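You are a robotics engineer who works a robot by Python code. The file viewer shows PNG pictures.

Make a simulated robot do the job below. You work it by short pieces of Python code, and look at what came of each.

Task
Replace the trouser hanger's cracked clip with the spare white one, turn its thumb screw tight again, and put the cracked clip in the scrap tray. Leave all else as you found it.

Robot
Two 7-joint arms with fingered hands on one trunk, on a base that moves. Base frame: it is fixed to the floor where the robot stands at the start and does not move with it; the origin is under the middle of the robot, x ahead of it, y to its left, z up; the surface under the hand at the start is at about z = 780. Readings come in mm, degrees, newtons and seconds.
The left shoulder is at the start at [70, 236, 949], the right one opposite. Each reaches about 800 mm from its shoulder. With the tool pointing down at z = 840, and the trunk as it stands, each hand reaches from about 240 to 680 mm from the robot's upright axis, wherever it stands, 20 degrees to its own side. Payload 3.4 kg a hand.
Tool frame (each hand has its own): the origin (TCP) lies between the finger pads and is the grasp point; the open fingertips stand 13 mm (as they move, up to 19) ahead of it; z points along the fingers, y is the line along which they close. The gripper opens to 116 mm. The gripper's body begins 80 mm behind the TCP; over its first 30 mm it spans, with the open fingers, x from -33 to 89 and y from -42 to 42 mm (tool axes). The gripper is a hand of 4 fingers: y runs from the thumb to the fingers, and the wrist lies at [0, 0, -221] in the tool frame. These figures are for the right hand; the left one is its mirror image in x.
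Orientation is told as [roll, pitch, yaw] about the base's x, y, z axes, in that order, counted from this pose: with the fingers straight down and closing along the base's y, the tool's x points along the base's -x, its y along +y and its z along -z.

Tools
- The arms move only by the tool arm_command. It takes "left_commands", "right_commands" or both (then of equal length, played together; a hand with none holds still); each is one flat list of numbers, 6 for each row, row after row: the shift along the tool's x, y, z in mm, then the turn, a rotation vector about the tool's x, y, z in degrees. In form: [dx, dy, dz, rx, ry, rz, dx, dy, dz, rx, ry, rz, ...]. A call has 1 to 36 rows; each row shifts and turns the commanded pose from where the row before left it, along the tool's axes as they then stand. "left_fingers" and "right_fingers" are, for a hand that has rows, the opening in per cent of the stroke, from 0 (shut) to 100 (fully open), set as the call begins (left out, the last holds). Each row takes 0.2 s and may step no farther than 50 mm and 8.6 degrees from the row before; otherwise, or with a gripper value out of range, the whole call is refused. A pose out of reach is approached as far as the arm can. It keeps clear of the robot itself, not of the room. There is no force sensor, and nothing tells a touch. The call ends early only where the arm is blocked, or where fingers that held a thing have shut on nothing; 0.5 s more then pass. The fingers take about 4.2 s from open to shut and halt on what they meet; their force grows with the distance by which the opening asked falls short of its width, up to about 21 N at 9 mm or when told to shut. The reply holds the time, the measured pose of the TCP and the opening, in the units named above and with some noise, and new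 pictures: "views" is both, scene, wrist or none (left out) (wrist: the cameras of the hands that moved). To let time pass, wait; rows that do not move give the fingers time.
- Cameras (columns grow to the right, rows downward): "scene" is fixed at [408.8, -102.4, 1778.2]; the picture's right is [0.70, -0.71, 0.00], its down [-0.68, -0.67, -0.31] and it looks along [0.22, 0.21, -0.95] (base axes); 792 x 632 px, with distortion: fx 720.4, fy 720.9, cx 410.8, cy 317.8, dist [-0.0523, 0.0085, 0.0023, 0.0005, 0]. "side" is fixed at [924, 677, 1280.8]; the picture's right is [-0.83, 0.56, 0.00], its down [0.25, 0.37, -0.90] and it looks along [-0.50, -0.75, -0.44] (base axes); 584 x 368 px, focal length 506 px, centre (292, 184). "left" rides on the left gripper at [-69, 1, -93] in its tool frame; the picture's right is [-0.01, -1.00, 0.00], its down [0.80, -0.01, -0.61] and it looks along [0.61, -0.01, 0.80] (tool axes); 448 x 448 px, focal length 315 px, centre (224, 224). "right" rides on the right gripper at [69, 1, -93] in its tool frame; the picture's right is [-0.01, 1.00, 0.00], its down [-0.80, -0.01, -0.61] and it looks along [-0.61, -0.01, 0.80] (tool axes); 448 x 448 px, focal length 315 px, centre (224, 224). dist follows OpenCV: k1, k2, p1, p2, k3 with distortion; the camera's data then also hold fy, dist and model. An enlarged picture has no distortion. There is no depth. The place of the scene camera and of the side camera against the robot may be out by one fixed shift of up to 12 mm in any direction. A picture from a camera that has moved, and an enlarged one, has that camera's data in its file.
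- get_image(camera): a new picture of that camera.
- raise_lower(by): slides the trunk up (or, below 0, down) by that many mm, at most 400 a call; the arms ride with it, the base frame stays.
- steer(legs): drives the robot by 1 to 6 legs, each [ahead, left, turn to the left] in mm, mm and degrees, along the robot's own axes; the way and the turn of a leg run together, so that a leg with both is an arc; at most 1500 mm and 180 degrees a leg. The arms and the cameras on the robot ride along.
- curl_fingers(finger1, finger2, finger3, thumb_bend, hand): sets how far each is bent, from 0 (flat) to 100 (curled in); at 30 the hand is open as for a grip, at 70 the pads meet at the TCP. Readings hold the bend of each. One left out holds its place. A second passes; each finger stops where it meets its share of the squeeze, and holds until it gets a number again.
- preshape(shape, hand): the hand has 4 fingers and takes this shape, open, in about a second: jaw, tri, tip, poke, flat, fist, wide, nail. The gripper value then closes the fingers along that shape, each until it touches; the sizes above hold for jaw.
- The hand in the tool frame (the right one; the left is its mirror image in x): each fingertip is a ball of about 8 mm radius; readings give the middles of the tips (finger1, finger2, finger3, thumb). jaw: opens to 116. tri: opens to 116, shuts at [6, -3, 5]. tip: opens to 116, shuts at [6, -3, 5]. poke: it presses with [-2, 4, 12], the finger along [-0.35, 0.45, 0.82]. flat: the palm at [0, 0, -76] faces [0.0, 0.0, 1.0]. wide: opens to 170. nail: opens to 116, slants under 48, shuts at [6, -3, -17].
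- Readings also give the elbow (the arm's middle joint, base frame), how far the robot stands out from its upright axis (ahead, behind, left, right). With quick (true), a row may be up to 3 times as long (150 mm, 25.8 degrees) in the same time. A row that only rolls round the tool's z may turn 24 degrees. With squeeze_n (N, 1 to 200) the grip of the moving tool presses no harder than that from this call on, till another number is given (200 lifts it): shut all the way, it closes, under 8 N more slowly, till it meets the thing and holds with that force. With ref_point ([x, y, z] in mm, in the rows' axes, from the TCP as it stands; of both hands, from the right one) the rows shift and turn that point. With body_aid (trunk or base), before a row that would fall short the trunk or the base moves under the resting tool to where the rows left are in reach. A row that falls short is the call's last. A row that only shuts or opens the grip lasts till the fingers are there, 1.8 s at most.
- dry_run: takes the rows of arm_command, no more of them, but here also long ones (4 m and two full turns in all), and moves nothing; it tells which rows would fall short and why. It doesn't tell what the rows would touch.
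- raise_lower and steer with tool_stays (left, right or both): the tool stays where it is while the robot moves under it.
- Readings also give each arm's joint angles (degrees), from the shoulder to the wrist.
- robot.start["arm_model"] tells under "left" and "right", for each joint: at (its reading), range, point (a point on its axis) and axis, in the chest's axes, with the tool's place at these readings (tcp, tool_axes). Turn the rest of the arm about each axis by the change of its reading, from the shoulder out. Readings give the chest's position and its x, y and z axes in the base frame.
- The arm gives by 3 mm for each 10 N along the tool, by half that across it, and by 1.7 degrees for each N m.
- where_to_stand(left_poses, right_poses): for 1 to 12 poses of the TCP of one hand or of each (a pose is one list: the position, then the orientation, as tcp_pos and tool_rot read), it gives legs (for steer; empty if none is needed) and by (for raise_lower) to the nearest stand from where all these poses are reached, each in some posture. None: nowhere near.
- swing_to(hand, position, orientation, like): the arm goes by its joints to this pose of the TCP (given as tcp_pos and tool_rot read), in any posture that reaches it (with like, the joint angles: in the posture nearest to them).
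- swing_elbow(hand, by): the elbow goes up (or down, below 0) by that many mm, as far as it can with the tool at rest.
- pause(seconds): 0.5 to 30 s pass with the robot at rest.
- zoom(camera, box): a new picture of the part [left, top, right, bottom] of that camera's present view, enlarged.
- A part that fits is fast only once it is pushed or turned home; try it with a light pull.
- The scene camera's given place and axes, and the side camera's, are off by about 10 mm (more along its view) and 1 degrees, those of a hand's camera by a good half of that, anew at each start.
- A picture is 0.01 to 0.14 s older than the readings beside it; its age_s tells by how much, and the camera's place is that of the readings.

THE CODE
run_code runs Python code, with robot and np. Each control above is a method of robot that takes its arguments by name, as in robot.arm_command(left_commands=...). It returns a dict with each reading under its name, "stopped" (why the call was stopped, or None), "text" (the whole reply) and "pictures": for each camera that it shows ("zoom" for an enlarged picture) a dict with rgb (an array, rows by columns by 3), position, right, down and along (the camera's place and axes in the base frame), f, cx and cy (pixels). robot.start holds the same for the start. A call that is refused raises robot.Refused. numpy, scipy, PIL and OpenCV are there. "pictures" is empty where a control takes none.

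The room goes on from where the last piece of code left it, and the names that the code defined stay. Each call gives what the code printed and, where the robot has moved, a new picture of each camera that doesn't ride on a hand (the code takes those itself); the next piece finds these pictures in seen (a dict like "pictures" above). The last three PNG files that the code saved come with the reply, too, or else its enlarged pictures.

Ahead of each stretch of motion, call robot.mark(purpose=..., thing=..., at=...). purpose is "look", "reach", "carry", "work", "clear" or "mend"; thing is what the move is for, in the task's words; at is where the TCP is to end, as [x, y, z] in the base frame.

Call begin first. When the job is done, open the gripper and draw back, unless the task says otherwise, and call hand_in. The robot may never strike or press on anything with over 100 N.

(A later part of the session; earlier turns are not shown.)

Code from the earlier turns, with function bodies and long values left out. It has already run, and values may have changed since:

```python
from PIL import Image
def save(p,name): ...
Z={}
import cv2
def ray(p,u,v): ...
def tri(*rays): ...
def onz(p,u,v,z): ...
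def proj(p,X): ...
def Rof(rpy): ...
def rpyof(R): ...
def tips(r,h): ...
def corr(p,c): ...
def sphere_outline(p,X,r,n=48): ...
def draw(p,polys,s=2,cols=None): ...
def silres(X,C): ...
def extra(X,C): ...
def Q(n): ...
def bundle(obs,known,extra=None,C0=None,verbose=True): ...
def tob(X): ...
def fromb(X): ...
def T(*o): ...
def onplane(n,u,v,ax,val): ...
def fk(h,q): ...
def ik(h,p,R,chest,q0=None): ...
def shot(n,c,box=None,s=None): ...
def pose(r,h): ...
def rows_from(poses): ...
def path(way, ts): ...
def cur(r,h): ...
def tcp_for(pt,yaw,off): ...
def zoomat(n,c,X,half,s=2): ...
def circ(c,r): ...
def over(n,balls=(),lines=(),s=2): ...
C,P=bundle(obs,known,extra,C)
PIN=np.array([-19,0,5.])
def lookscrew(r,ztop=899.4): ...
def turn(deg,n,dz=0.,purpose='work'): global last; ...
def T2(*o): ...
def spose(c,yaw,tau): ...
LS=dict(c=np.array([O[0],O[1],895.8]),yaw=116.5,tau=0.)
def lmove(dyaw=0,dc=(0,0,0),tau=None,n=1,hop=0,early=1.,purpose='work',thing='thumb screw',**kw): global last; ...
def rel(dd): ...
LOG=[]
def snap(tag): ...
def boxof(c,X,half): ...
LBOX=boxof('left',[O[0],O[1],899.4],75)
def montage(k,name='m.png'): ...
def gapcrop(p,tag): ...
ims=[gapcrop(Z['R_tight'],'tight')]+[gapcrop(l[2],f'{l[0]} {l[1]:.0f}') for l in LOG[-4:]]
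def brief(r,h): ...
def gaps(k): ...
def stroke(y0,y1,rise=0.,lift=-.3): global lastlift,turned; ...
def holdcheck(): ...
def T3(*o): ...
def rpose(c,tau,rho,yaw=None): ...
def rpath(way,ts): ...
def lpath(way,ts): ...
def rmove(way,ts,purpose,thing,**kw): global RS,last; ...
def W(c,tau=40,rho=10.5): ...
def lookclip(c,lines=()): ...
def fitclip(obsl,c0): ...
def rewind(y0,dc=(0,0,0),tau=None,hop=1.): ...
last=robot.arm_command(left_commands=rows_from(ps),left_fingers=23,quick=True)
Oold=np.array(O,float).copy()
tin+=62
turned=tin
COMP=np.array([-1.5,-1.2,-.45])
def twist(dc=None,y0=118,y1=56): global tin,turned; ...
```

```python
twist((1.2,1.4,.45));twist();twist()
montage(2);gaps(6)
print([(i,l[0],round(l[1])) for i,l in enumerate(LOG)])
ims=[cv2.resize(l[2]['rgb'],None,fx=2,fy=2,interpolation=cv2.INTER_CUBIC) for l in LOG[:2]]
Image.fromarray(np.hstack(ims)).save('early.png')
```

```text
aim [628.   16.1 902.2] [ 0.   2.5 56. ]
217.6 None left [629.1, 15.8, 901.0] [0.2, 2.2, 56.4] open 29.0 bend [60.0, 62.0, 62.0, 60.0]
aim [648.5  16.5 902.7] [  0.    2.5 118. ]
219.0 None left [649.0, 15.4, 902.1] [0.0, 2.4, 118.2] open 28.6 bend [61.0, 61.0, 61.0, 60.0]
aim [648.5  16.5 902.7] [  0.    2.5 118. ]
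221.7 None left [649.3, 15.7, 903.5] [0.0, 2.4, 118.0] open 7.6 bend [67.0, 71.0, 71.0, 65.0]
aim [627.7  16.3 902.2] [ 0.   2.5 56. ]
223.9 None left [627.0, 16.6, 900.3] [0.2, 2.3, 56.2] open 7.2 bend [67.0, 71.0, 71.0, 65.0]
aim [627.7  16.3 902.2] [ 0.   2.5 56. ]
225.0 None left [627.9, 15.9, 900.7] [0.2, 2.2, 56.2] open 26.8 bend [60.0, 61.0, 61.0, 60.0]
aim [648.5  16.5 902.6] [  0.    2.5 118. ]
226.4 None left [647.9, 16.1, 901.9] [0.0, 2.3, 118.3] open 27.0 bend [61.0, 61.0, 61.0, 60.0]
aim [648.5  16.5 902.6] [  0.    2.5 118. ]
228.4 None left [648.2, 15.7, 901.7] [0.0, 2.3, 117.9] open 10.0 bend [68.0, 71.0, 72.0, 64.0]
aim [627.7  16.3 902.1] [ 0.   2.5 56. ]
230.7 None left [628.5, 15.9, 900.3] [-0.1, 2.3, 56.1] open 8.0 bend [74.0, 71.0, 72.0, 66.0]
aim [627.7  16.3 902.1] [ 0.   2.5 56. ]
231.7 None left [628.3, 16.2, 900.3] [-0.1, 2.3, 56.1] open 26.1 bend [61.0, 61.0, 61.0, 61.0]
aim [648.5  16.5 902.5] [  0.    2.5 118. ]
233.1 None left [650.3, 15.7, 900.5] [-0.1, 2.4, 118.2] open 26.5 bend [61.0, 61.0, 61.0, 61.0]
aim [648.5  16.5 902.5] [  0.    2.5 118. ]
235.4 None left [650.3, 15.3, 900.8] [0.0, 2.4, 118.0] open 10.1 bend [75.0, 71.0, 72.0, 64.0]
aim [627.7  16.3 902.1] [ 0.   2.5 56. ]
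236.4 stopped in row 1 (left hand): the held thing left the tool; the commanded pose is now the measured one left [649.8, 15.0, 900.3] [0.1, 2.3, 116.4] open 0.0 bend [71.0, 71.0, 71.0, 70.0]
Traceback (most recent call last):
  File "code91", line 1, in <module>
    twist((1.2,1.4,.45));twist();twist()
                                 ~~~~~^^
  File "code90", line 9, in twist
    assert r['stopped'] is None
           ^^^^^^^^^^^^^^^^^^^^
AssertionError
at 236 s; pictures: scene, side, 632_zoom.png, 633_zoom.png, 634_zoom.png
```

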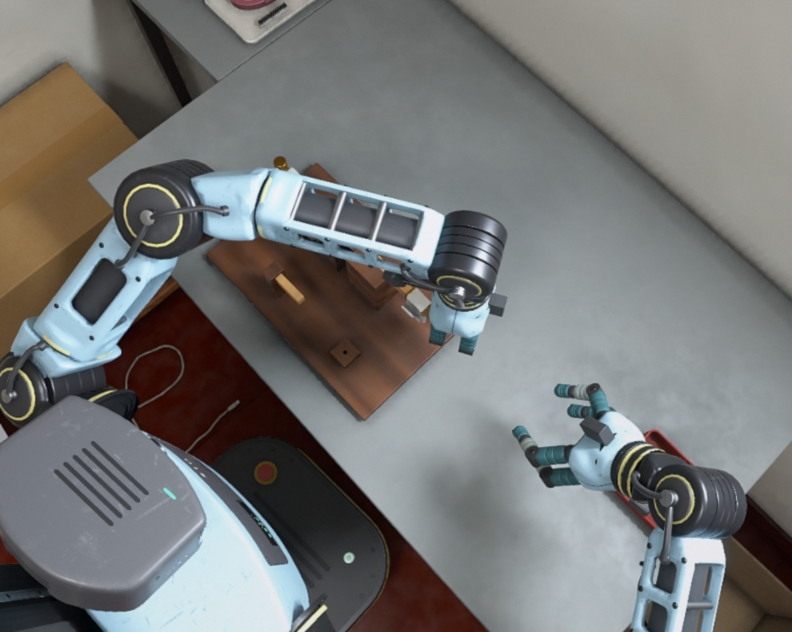

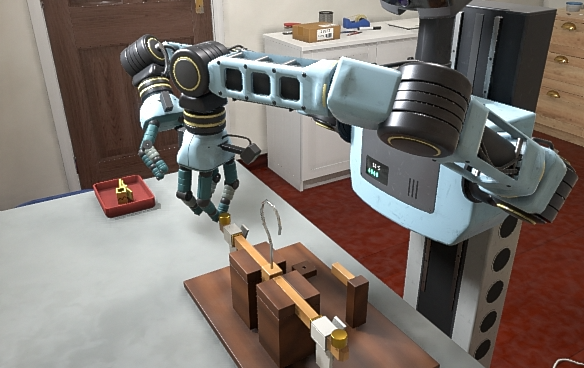

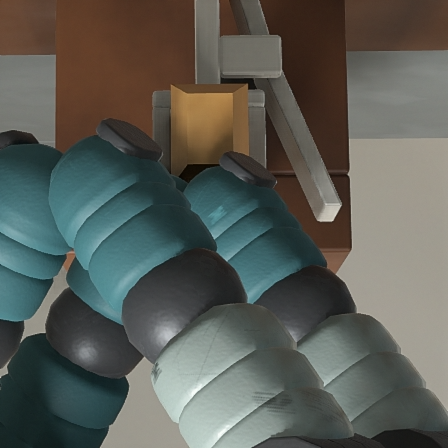

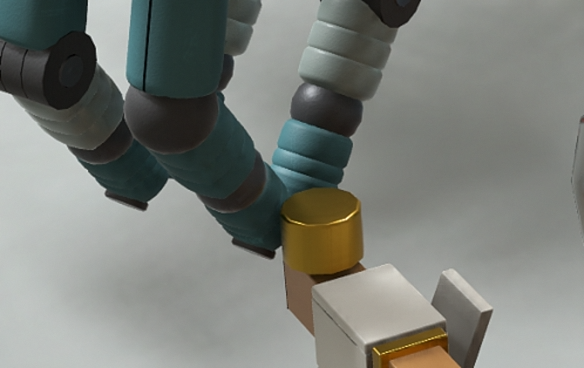

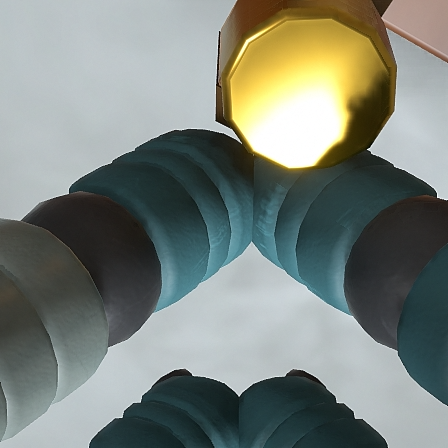

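```python
montage(6)
im=Image.open('m.png');im.crop((0,0,1480,1344)).save('m1.png');im.crop((0,1344,1480,2688)).save('m2.png')
gaps(6)
print(last['text'])
```

```text
time: 236.4
left_tcp_pos: [649.8, 15.0, 900.3]
left_tool_rot: [0.1, 2.3, 116.4]
left_opening: 0.0
left_shape: tip
left_bend: [71.0, 71.0, 71.0, 70.0]
left_fingertips: [[-19.5, 5.2, 4.5], [18.9, 6.3, 5.1], [19.4, -6.6, 4.9], [-18.0, -8.4, 5.4]]
left_joint angles: [125.1, 1.1, -105.9, 68.1, -52.3, 88.6, 88.7]
left_elbow: [480.9, 285.7, 1099.8]
right_tcp_pos: [631.1, -145.7, 909.2]
right_tool_rot: [0.2, -40.2, 87.3]
right_opening: 55.7
right_shape: tip
right_bend: [51.0, 51.0, 51.0, 51.0]
right_fingertips: [[19.3, 35.5, 5.2], [-18.9, 36.5, 4.6], [-19.2, -35.7, 4.7], [19.1, -36.3, 4.4]]
right_joint angles: [115.5, 71.0, -97.1, 101.3, -45.5, 81.4, 35.8]
right_elbow: [361.3, -417.1, 996.3]
left joints allow a turn about the tool's z of: [260.0, -100.0]
trunk travel left (down, up): [-456.0, 484.0]
robot x, y, heading: [180.8, 68.3, -0.2]
stands out: [521.0, 263.0, 294.0, 551.0]
chest position: [184.9, 67.8, 948.0]
chest axes: [[1.0, -0.0012, -0.0029], [0.0012, 1.0, 0.0015], [0.0029, -0.0016, 1.0]]
stopped in row 1 (left hand): the held thing left the tool; the commanded pose is now the measured one
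at 236 s; pictures: m1.png, m2.png
```

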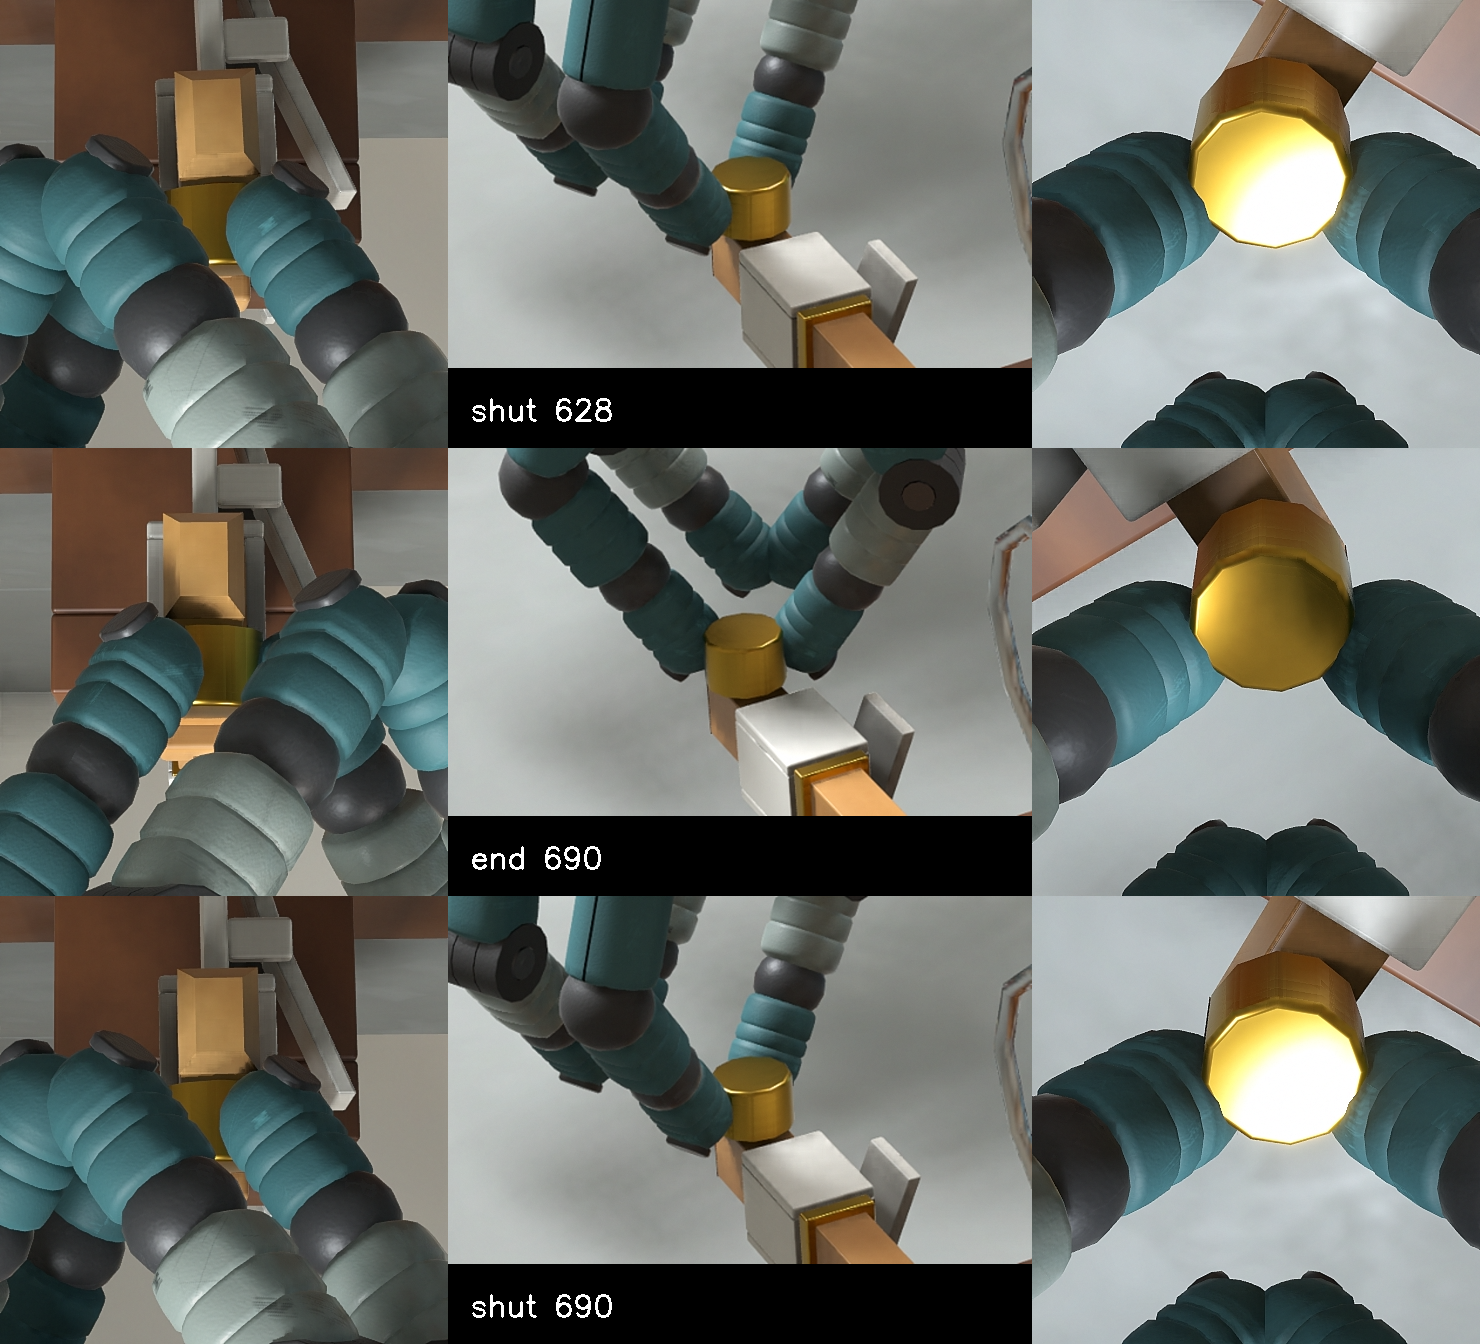

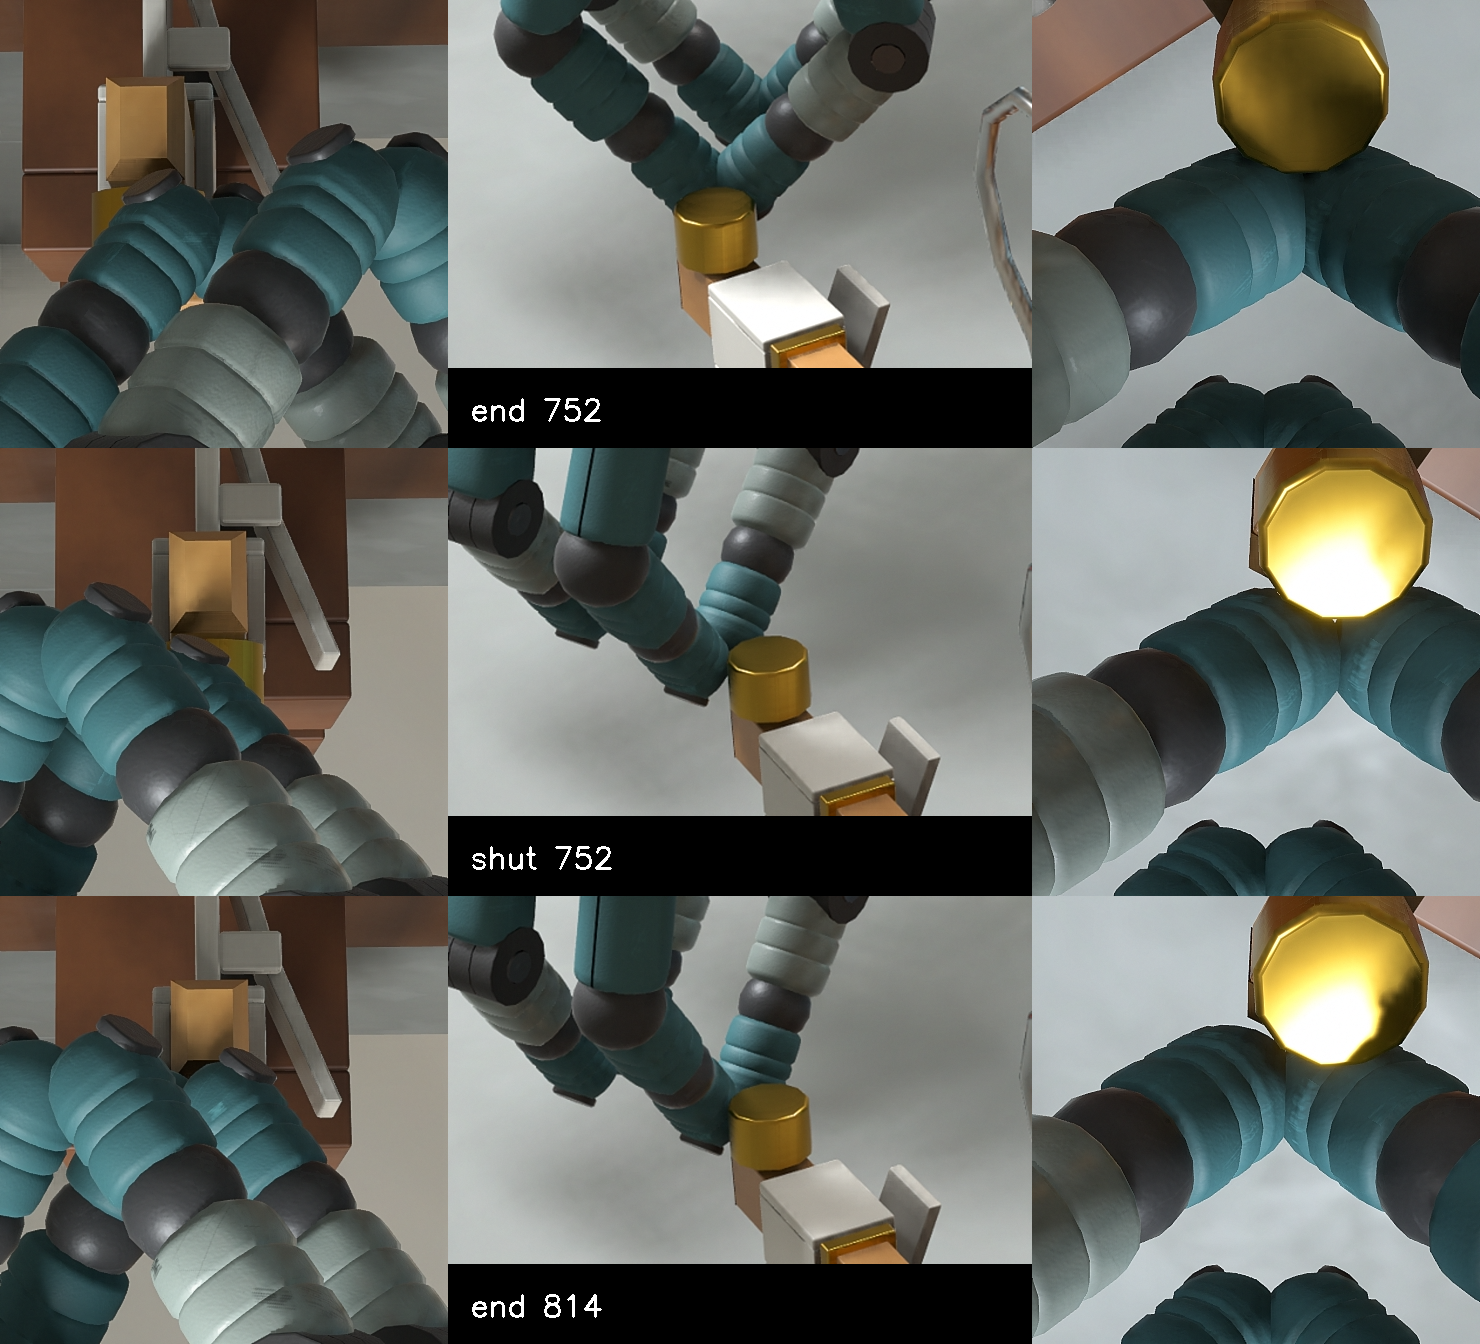

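```python
print([(i,l[0],round(l[1])) for i,l in enumerate(LOG)])
print(list(Z.keys()))
ims=[]
for l in LOG[:4]:
    im=l[2]['rgb'].copy();cv2.putText(im,f'{l[0]} {l[1]:.0f}',(5,30),0,.9,(255,255,255),2);ims.append(im)
Image.fromarray(np.hstack(ims)).save('early.png')
gaps(6)
X=[639,48,895]
zoomat('R3','right',X,38,s=None);zoomat('D3','side',X,26,s=None);zoomat('L3','left',X,110,s=None)
def tri3():
    b=np.zeros((448,584,3),np.uint8);b[:368]=Z['D3']['rgb']
    Image.fromarray(np.hstack([Z['R3']['rgb'],b,Z['L3']['rgb']])).save('t3.png')
tri3()
```

```text
[(0, 'open', 180), (1, 'end', 244), (2, 'open', 244), (3, 'end', 308), (4, 'open', 308), (5, 'end', 372), (6, 'open', 372), (7, 'end', 436), (8, 'open', 436), (9, 'end', 500), (10, 'open', 500), (11, 'end', 564), (12, 'open', 136), (13, 'shut', 136), (14, 'mid', 272), (15, 'end', 461), (16, 'end', 442), (17, 'open', 442), (18, 'shut', 442), (19, 'end', 504), (20, 'shut', 504), (21, 'end', 566), (22, 'shut', 566), (23, 'end', 628), (24, 'shut', 628), (25, 'end', 690), (26, 'shut', 690), (27, 'end', 752), (28, 'shut', 752), (29, 'end', 814)]
['a', 'b', 'c', 'd', 'e', 'f', 'g', 'h', 'i', 'j', 'k', 'l', 'm', 'n', 'R0', 'S0', 'D0', 'L0', 'o', 'p', 'q', 'L1', 'R1', 'S1', 'L2', 'R2', 'D2', '_', 'L2z', 'R3', 'D3', 'L3', 'D_tight', 'R_tight', 'D_prev', 'H', 'R_out', 'D_out', 'b2', 'p2', 't2', 'R4', 'D4', 'R_clipoff', 'a3', 'b3', 'c3', 'd3', 'p3', 'R5', 'R_peg', 'R_peg0', 'S4', 'S3', 'La', 'Lb']
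at 236 s; pictures: early.png, t3.png
```

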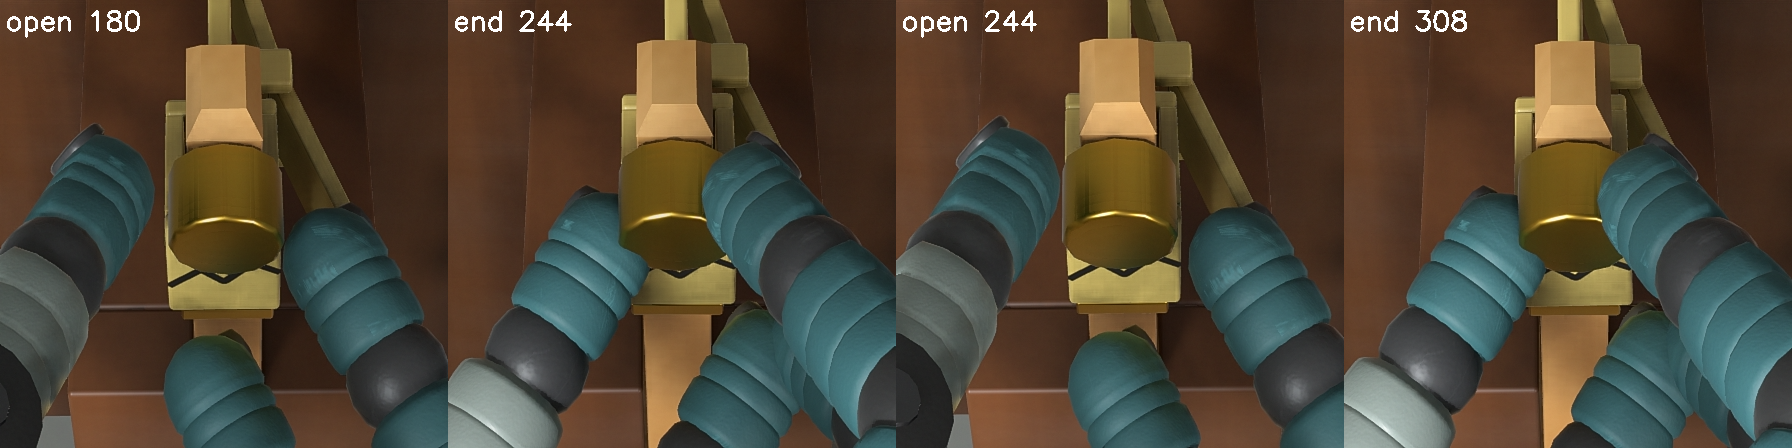

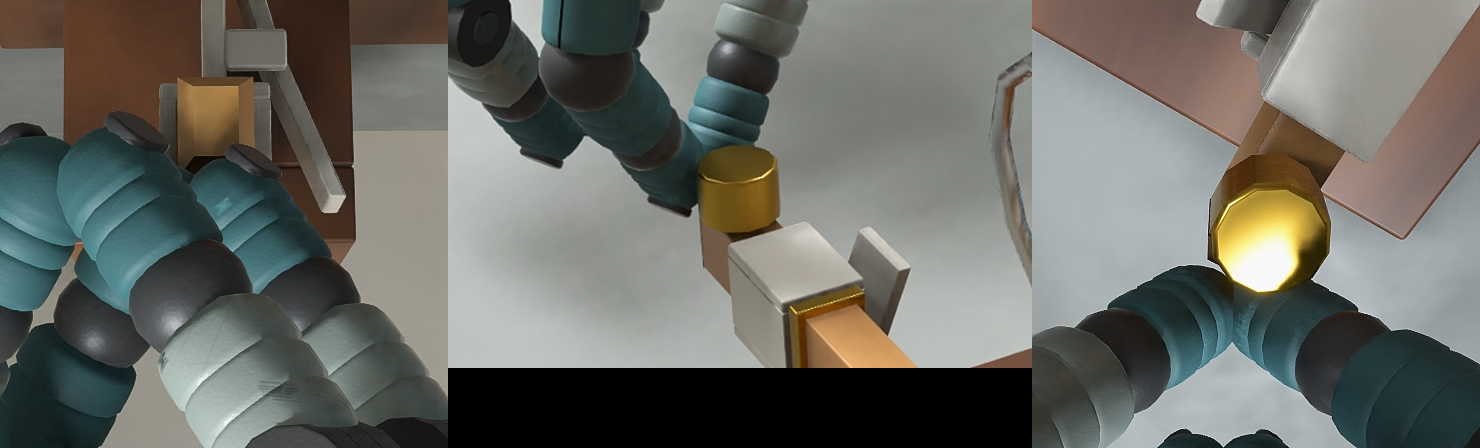

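```python
tin=740
def headpx(p):
    im=p['rgb'].astype(float);r,g,b=im[...,0],im[...,1],im[...,2]
    m=((r>1.55*b)&(g>1.35*b)&(r>=g*.95)&(r>35))|((r>245)&(g>240))
    m=cv2.morphologyEx(m.astype(np.uint8),cv2.MORPH_CLOSE,np.ones((5,5),np.uint8))
    m[:,:100]=0;m[:,400:]=0
    n,lab,st,ce=cv2.connectedComponentsWithStats(m);k=1+np.argmax(st[1:,4]);m=lab==k
    vs=np.where(m.sum(1)>30)[0];vb=vs.max()
    us=[np.where(m[v])[0][[0,-1]].mean() for v in range(vb-25,vb-8)]
    return np.mean(us),vb
# camera in the tool frame, from the present picture
shot('L3','left',LBOX);q=Q('L3');Rt=Rof(last['left_tool_rot']);
print(q.keys(), Rt.T@(np.array(Z['L3']['position'])-last['left_tcp_pos']),Rt.T@(np.array(q['position'])-last['left_tcp_pos']))
for i in range(12,30): print(i,LOG[i][0],LOG[i][1],headpx(LOG[i][4]))
print('La',headpx(Z['La']),'Lb',headpx(Z['Lb']))
X=[639,48,895]
zoomat('D3','side',X,26);zoomat('L3','left',X,110)
```

```text
dict_keys(['position', 'right', 'down', 'along', 'f', 'cx', 'cy', 'age_s', 'rgb']) [-68.9   1.  -94.3] [-71.3  -0.6 -89.3]
12 open 136 (np.float64(238.85294117647058), np.int64(255))
13 shut 136 (np.float64(232.26470588235293), np.int64(256))
14 mid 272 (np.float64(231.8235294117647), np.int64(258))
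15 end 461 (np.float64(308.8529411764706), np.int64(373))
16 end 442 (np.float64(228.61764705882354), np.int64(277))
17 open 442 (np.float64(225.8235294117647), np.int64(258))
18 shut 442 (np.float64(224.8235294117647), np.int64(261))
19 end 504 (np.float64(223.52941176470588), np.int64(261))
20 shut 504 (np.float64(230.0), np.int64(254))
21 end 566 (np.float64(231.94117647058823), np.int64(254))
22 shut 566 (np.float64(220.23529411764707), np.int64(258))
23 end 628 (np.float64(221.05882352941177), np.int64(254))
24 shut 628 (np.float64(238.85294117647058), np.int64(245))
25 end 690 (np.float64(240.3235294117647), np.int64(240))
26 shut 690 (np.float64(252.55882352941177), np.int64(245))
27 end 752 (np.float64(268.02941176470586), np.int64(170))
28 shut 752 (np.float64(304.8529411764706), np.int64(181))
29 end 814 (np.float64(296.9117647058824), np.int64(171))
La (np.float64(234.94117647058823), np.int64(277)) Lb (np.float64(228.38235294117646), np.int64(278))
at 236 s; pictures: D3.png, L3.png
```

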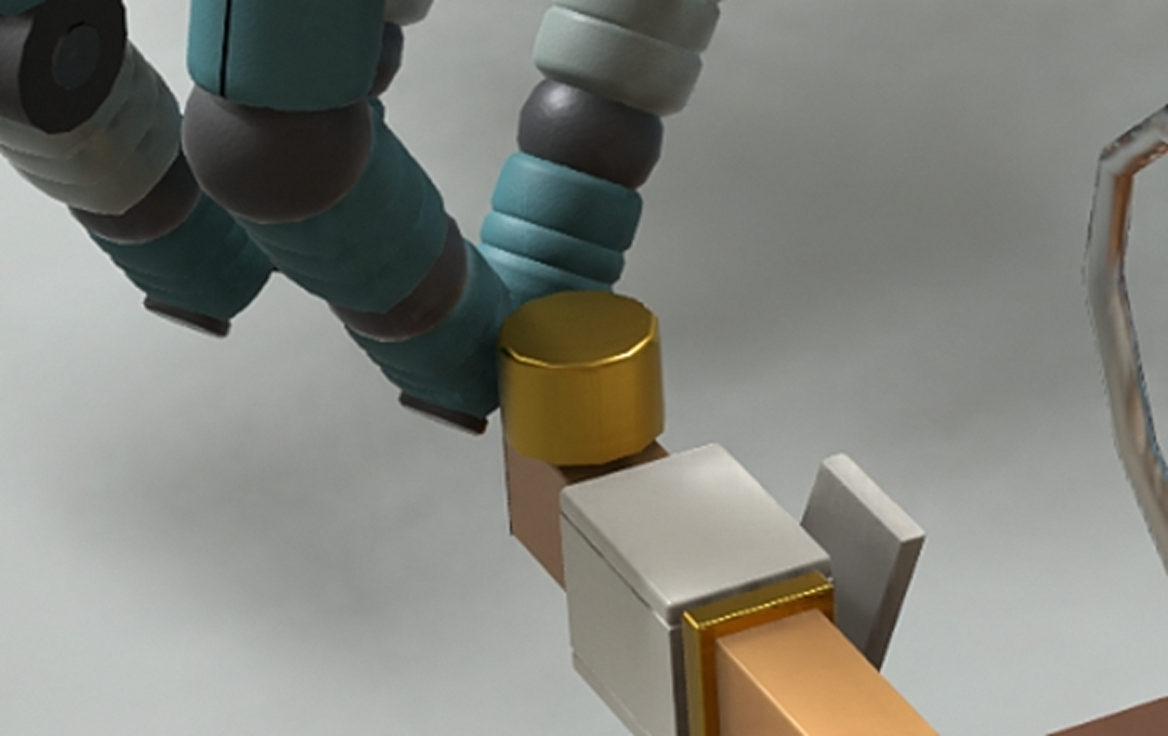

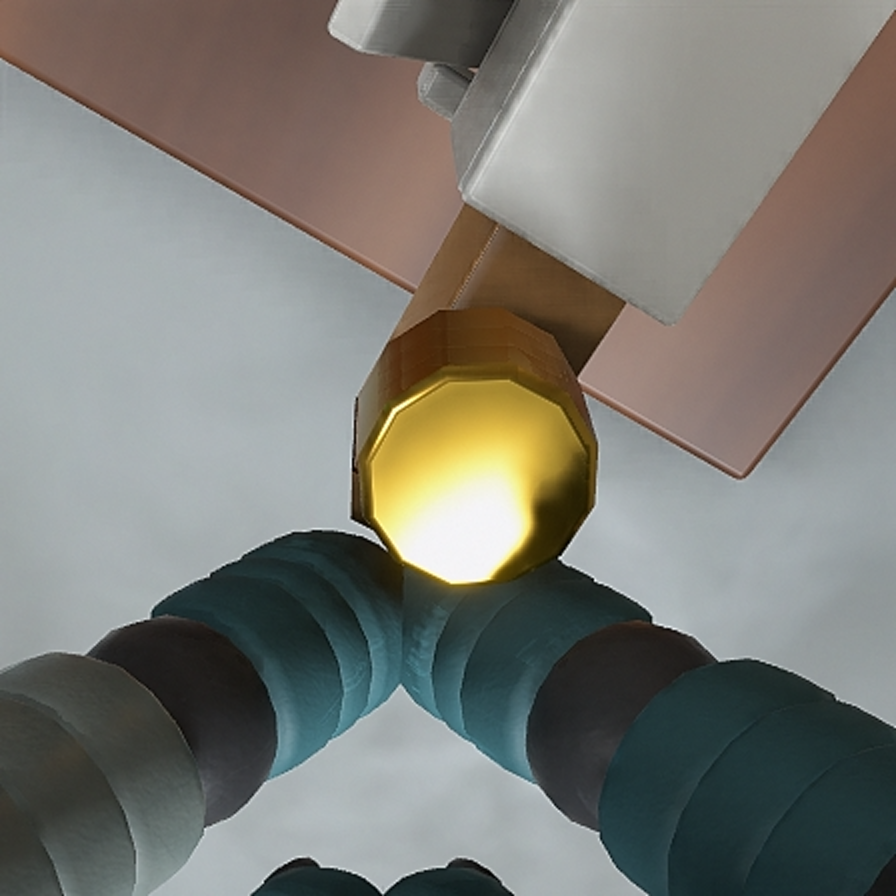

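```python
def offs(p,yaw,ztop,tcpz=None,tau=2.5):
    R=spose([0,0,0],yaw,tau)[1];Ry=Rof([0,0,yaw])
    tcp=np.array(p['position'])-R@np.array([-69,1,-93.])
    dz=0 if tcpz is None else tcp[2]-tcpz
    u,vb=headpx(p);E=onz(corr(p,C['left']),u,vb+2,ztop-.4+dz)-Ry[:,0]*8.8
    d=E-(tcp+R@PIN);d[2]+=.4
    return d,d@Ry,tcp
for i in range(12,30):
    yaw={12:197,13:197,14:61,15:-46.7,16:58,29:116.4}.get(i,56 if LOG[i][0]=='end' else 118)
    d,e,tcp=offs(LOG[i][4],yaw,899.4+max(.7,2.3-LOG[i][1]*.8/360)+(.6 if LOG[i][0]!='open' and i<27 else 0));print(i,LOG[i][0],LOG[i][1],'tool',e,'tcp',tcp)
print('La',offs(Z['La'],120,900.8))
print(T2(('D3',581,327),('L3',478,475)), onz(Q('D3'),581/2,327/2,900.1))
tc=[]
for i in range(8):
    shot('Lc','left',LBOX);tc.append(offs(Z['Lc'],116.4,900.1)[2])
tc=np.array(tc);print(tc.mean(0),tc.std(0));print(offs(Z['Lc'],116.4,900.1,tc[:,2].mean()))
```

```text
12 open 136 tool [-0.8 -0.5 -0.2] tcp [656.4  36.5 907. ]
13 shut 136 tool [-2.3  0.5 -2.4] tcp [655.9  36.5 905.4]
14 mid 272 tool [-2.9  0.9 -2.6] tcp [629.2  13.3 904.9]
15 end 461 tool [16.9 -9.  -1.4] tcp [625.2  43.1 905.7]
16 end 442 tool [ 0.3  1.2 -2.8] tcp [627.4  14.2 904.3]
17 open 442 tool [-2.9  1.1 -2.4] tcp [647.2  12.7 904.1]
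18 shut 442 tool [-3.   1.3 -3.2] tcp [647.5  12.8 903.9]
19 end 504 tool [-4.1  1.8 -4.7] tcp [628.3  13.3 902.3]
20 shut 504 tool [-3.2  0.8 -3.3] tcp [649.3  14.6 903.7]
21 end 566 tool [-3.8  1.1 -3.6] tcp [628.5  16.3 903.3]
22 shut 566 tool [-3.5  2.  -3.5] tcp [650.1  16.4 903.4]
23 end 628 tool [-4.4  1.9 -3.4] tcp [628.5  14.2 903.3]
24 shut 628 tool [-4.9 -0.1 -3.1] tcp [649.2  13.9 903.6]
25 end 690 tool [-7.6  0.2 -5.6] tcp [626.4  15.9 901. ]
26 shut 690 tool [-5.3 -1.6 -3.8] tcp [649.5  14.9 902.8]
27 end 752 tool [-15.4  -3.2  -4.4] tcp [628.1  14.6 901.5]
28 shut 752 tool [-13.6  -7.2  -3.7] tcp [650.   15.2 902.2]
29 end 814 tool [-15.1  -6.1  -4. ] tcp [650.1  14.8 901.9]
La (array([-0.6,  0.5,  3.5]), array([-0.8,  0.2, -3.5]), array([671.4,  11.1, 903.1]))
(array([640.2,  49.5, 900.9]), array([0.3, 0.3])) [639.5  48.6 900.1]
[650.1  14.8 901.9] [0. 0. 0.]
(array([-1.2, 16.4,  4. ]), array([-15.2,  -6.2,  -4. ]), array([650.1,  14.8, 901.9]))
at 236 s; pictures: 652_zoom.png, 653_zoom.png, 654_zoom.png
```

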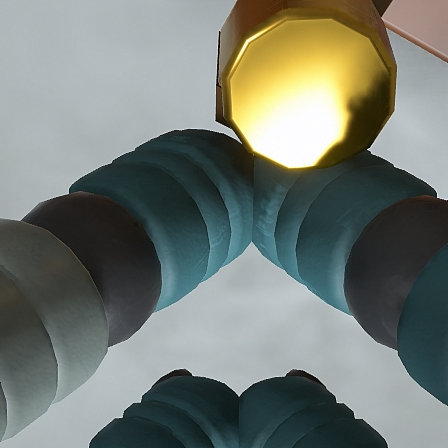

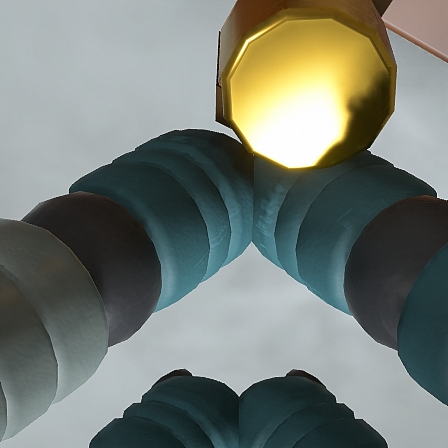

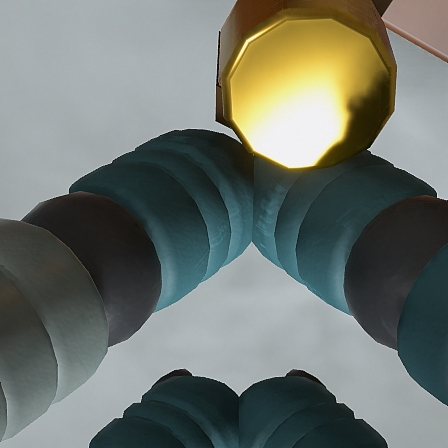

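```python
R_=spose([0,0,0],116.4,2.3)[1]
c0=np.array(last['left_tcp_pos'])+R_@PIN; print(c0)
LS.update(c=c0,yaw=116.4,tau=2.3)
lmove(dc=(0,0,1.5),left_fingers=26,n=3,purpose='mend')
lmove(dyaw=1.6,dc=(-1.3,17.2,0),tau=2.5,n=3,purpose='mend')
shot('La','left',LBOX);print(headpx(Z['La']),offs(Z['La'],118,900.1))
X=[640,49,897]
zoomat('R3','right',X,38,s=None);zoomat('D3','side',X,26,s=None);Z['L3']=Z['La'];tri3()
```

```text
[641.4  31.8 894.5]
aim [649.8  15.  901.8] [  0.    2.3 116.4]
238.1 None left [649.4, 16.2, 902.2] [0.1, 2.3, 116.4] open 31.9 bend [60.0, 60.0, 60.0, 59.0]
aim [649.   32.5 901.9] [  0.    2.5 118. ]
239.2 None left [646.8, 34.4, 901.9] [-0.2, 2.9, 118.0] open 31.9 bend [60.0, 60.0, 60.0, 59.0]
(np.float64(245.64705882352942), np.int64(283)) (array([ 1.7, -1.1,  2.4]), array([ 1.8, -1. , -2.4]), array([647.3,  33.3, 903.5]))
at 239 s; pictures: scene, side, t3.png
```

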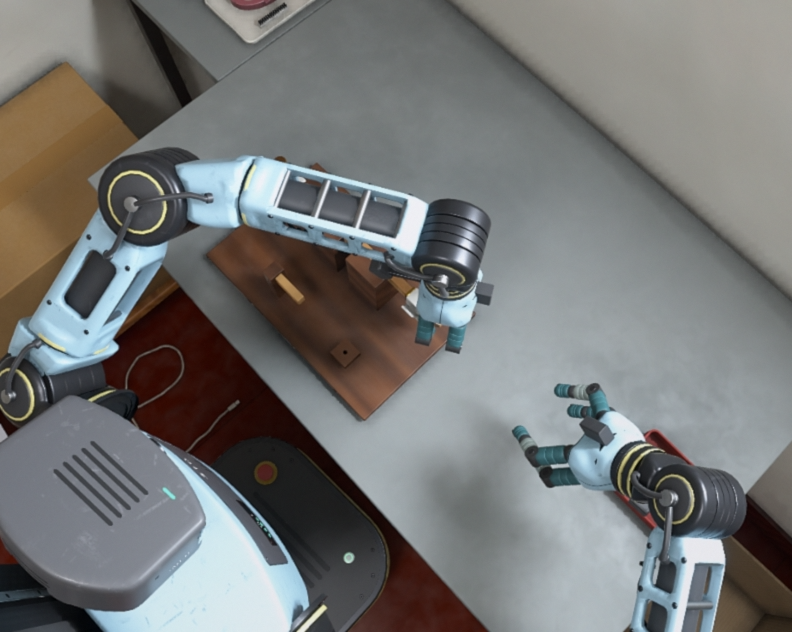

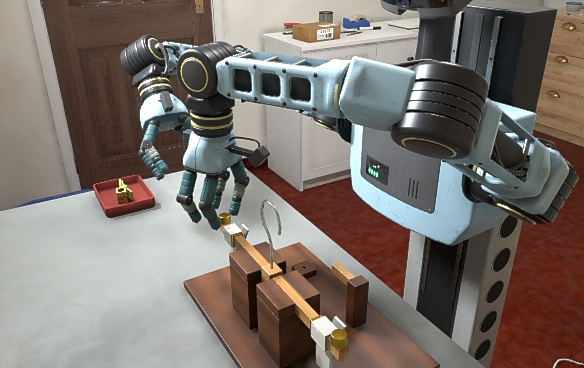

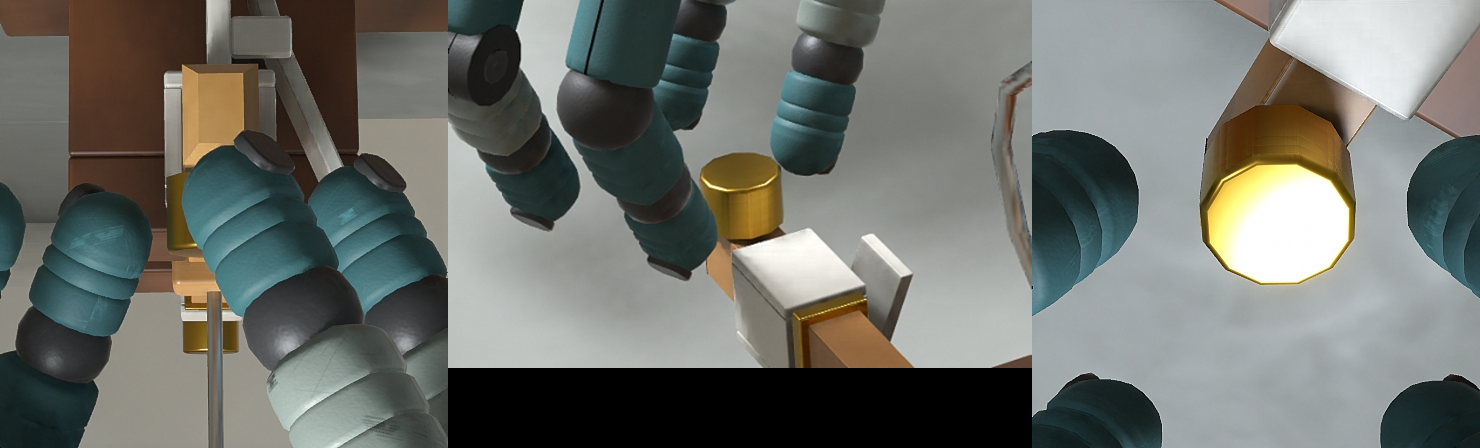

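```python
VIEW=[]
def view(tag,X=None):
    X=np.array(LS['c'])*[1,1,0]+[0,0,889] if X is None else X
    shot('_','right');u,v=proj(Q('_'),X+[0,-8,0]);shot('Rv','right',[u-20,v-20,u+20,v+20])
    shot('Lv','left',LBOX);shot('_','side');u,v=proj(Q('_'),X+[0,0,6]);shot('Dv','side',[u-41,v-26,u+41,v+26])
    VIEW.append((tag,tin,Z['Rv'],Z['Dv'],Z['Lv']));print(tag,tin,'head px',headpx(Z['Lv']))
def views(k,name='v.png'):
    rowsim=[]
    for tag,t,a,b,c in VIEW[-k:]:
        bb=np.zeros((448,584,3),np.uint8);bb[:b['rgb'].shape[0],:b['rgb'].shape[1]]=b['rgb']
        im=np.hstack([a['rgb'],bb,c['rgb']]).copy();cv2.putText(im,f'{tag} {t:.0f}',(470,420),0,1,(255,255,255),2);rowsim.append(im)
    Image.fromarray(np.vstack(rowsim)).save(name)
lmove(left_fingers=0,purpose='mend');view('shut')
if abs(headpx(Z['Lv'])[1]-284)<12:
    lmove(dyaw=-25,dc=(-.5,-8,0),n=4,purpose='mend',thing='hanger stand');tin+=25;view('mid')
views(2)
```

```text
aim [649.   32.5 901.9] [  0.    2.5 118. ]
241.8 None left [647.2, 34.1, 901.7] [-0.1, 2.8, 118.0] open 9.7 bend [67.0, 72.0, 71.0, 64.0]
shut 740 head px (np.float64(246.2058823529412), np.int64(290))
aim [640.6  22.3 901.9] [ 0.   2.5 93. ]
243.1 None left [639.4, 24.3, 900.9] [0.1, 2.4, 92.9] open 9.8 bend [67.0, 72.0, 71.0, 64.0]
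mid 765 head px (np.float64(245.38235294117646), np.int64(286))
at 243 s; pictures: scene, side, v.png
```

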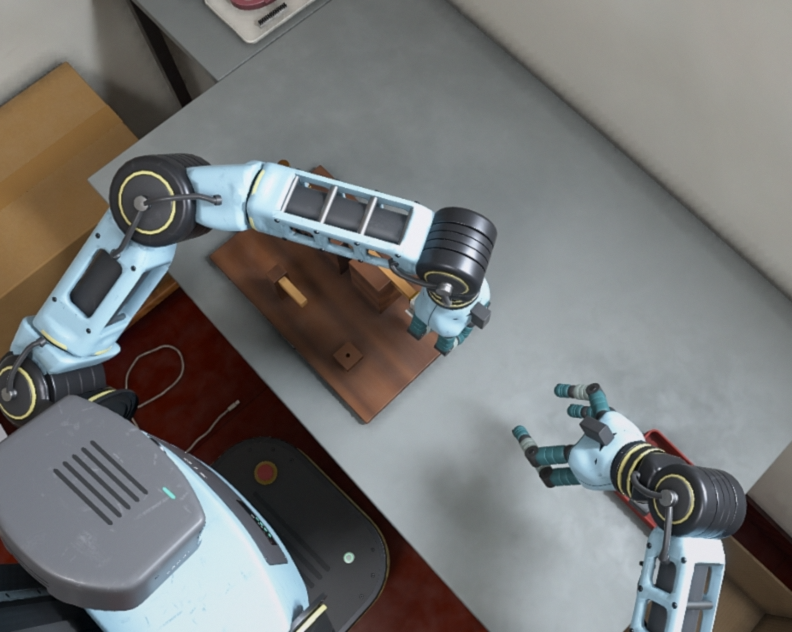

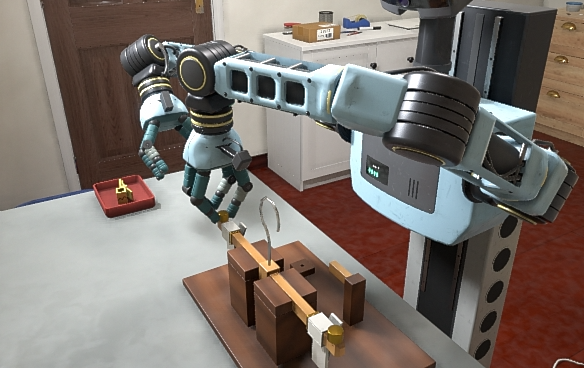

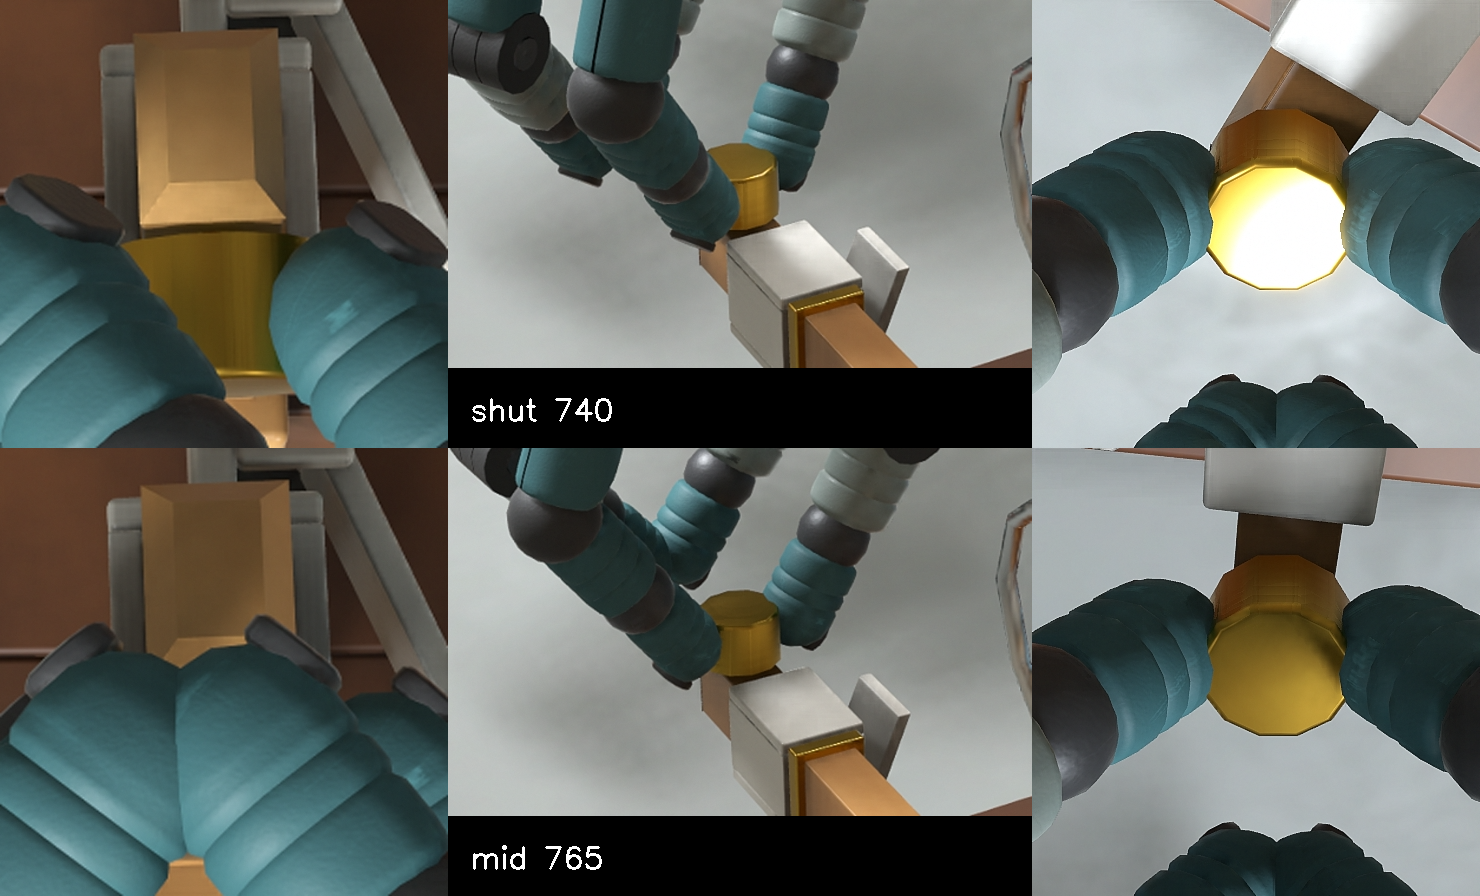

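```python
lmove(dyaw=-37,dc=(-1,-10.5,0),n=5,purpose='mend',thing='hanger stand');tin+=37;view('end')
views(2)
# the stand at the start and now, in the side camera
a=robot.start['pictures']['side']['rgb'];shot('_','side');b=Z['_']['rgb']
Image.fromarray(np.vstack([cv2.resize(x[170:368,150:450],None,fx=3,fy=3,interpolation=cv2.INTER_CUBIC) for x in (a,b)])).save('cmp.png')
```

```text
aim [628.2  15.  901.9] [ 0.   2.5 56. ]
244.7 None left [628.3, 15.8, 901.0] [0.2, 2.5, 55.9] open 9.8 bend [67.0, 72.0, 71.0, 64.0]
end 802 head px (np.float64(244.73529411764707), np.int64(286))
at 245 s; pictures: scene, side, v.png, cmp.png
```

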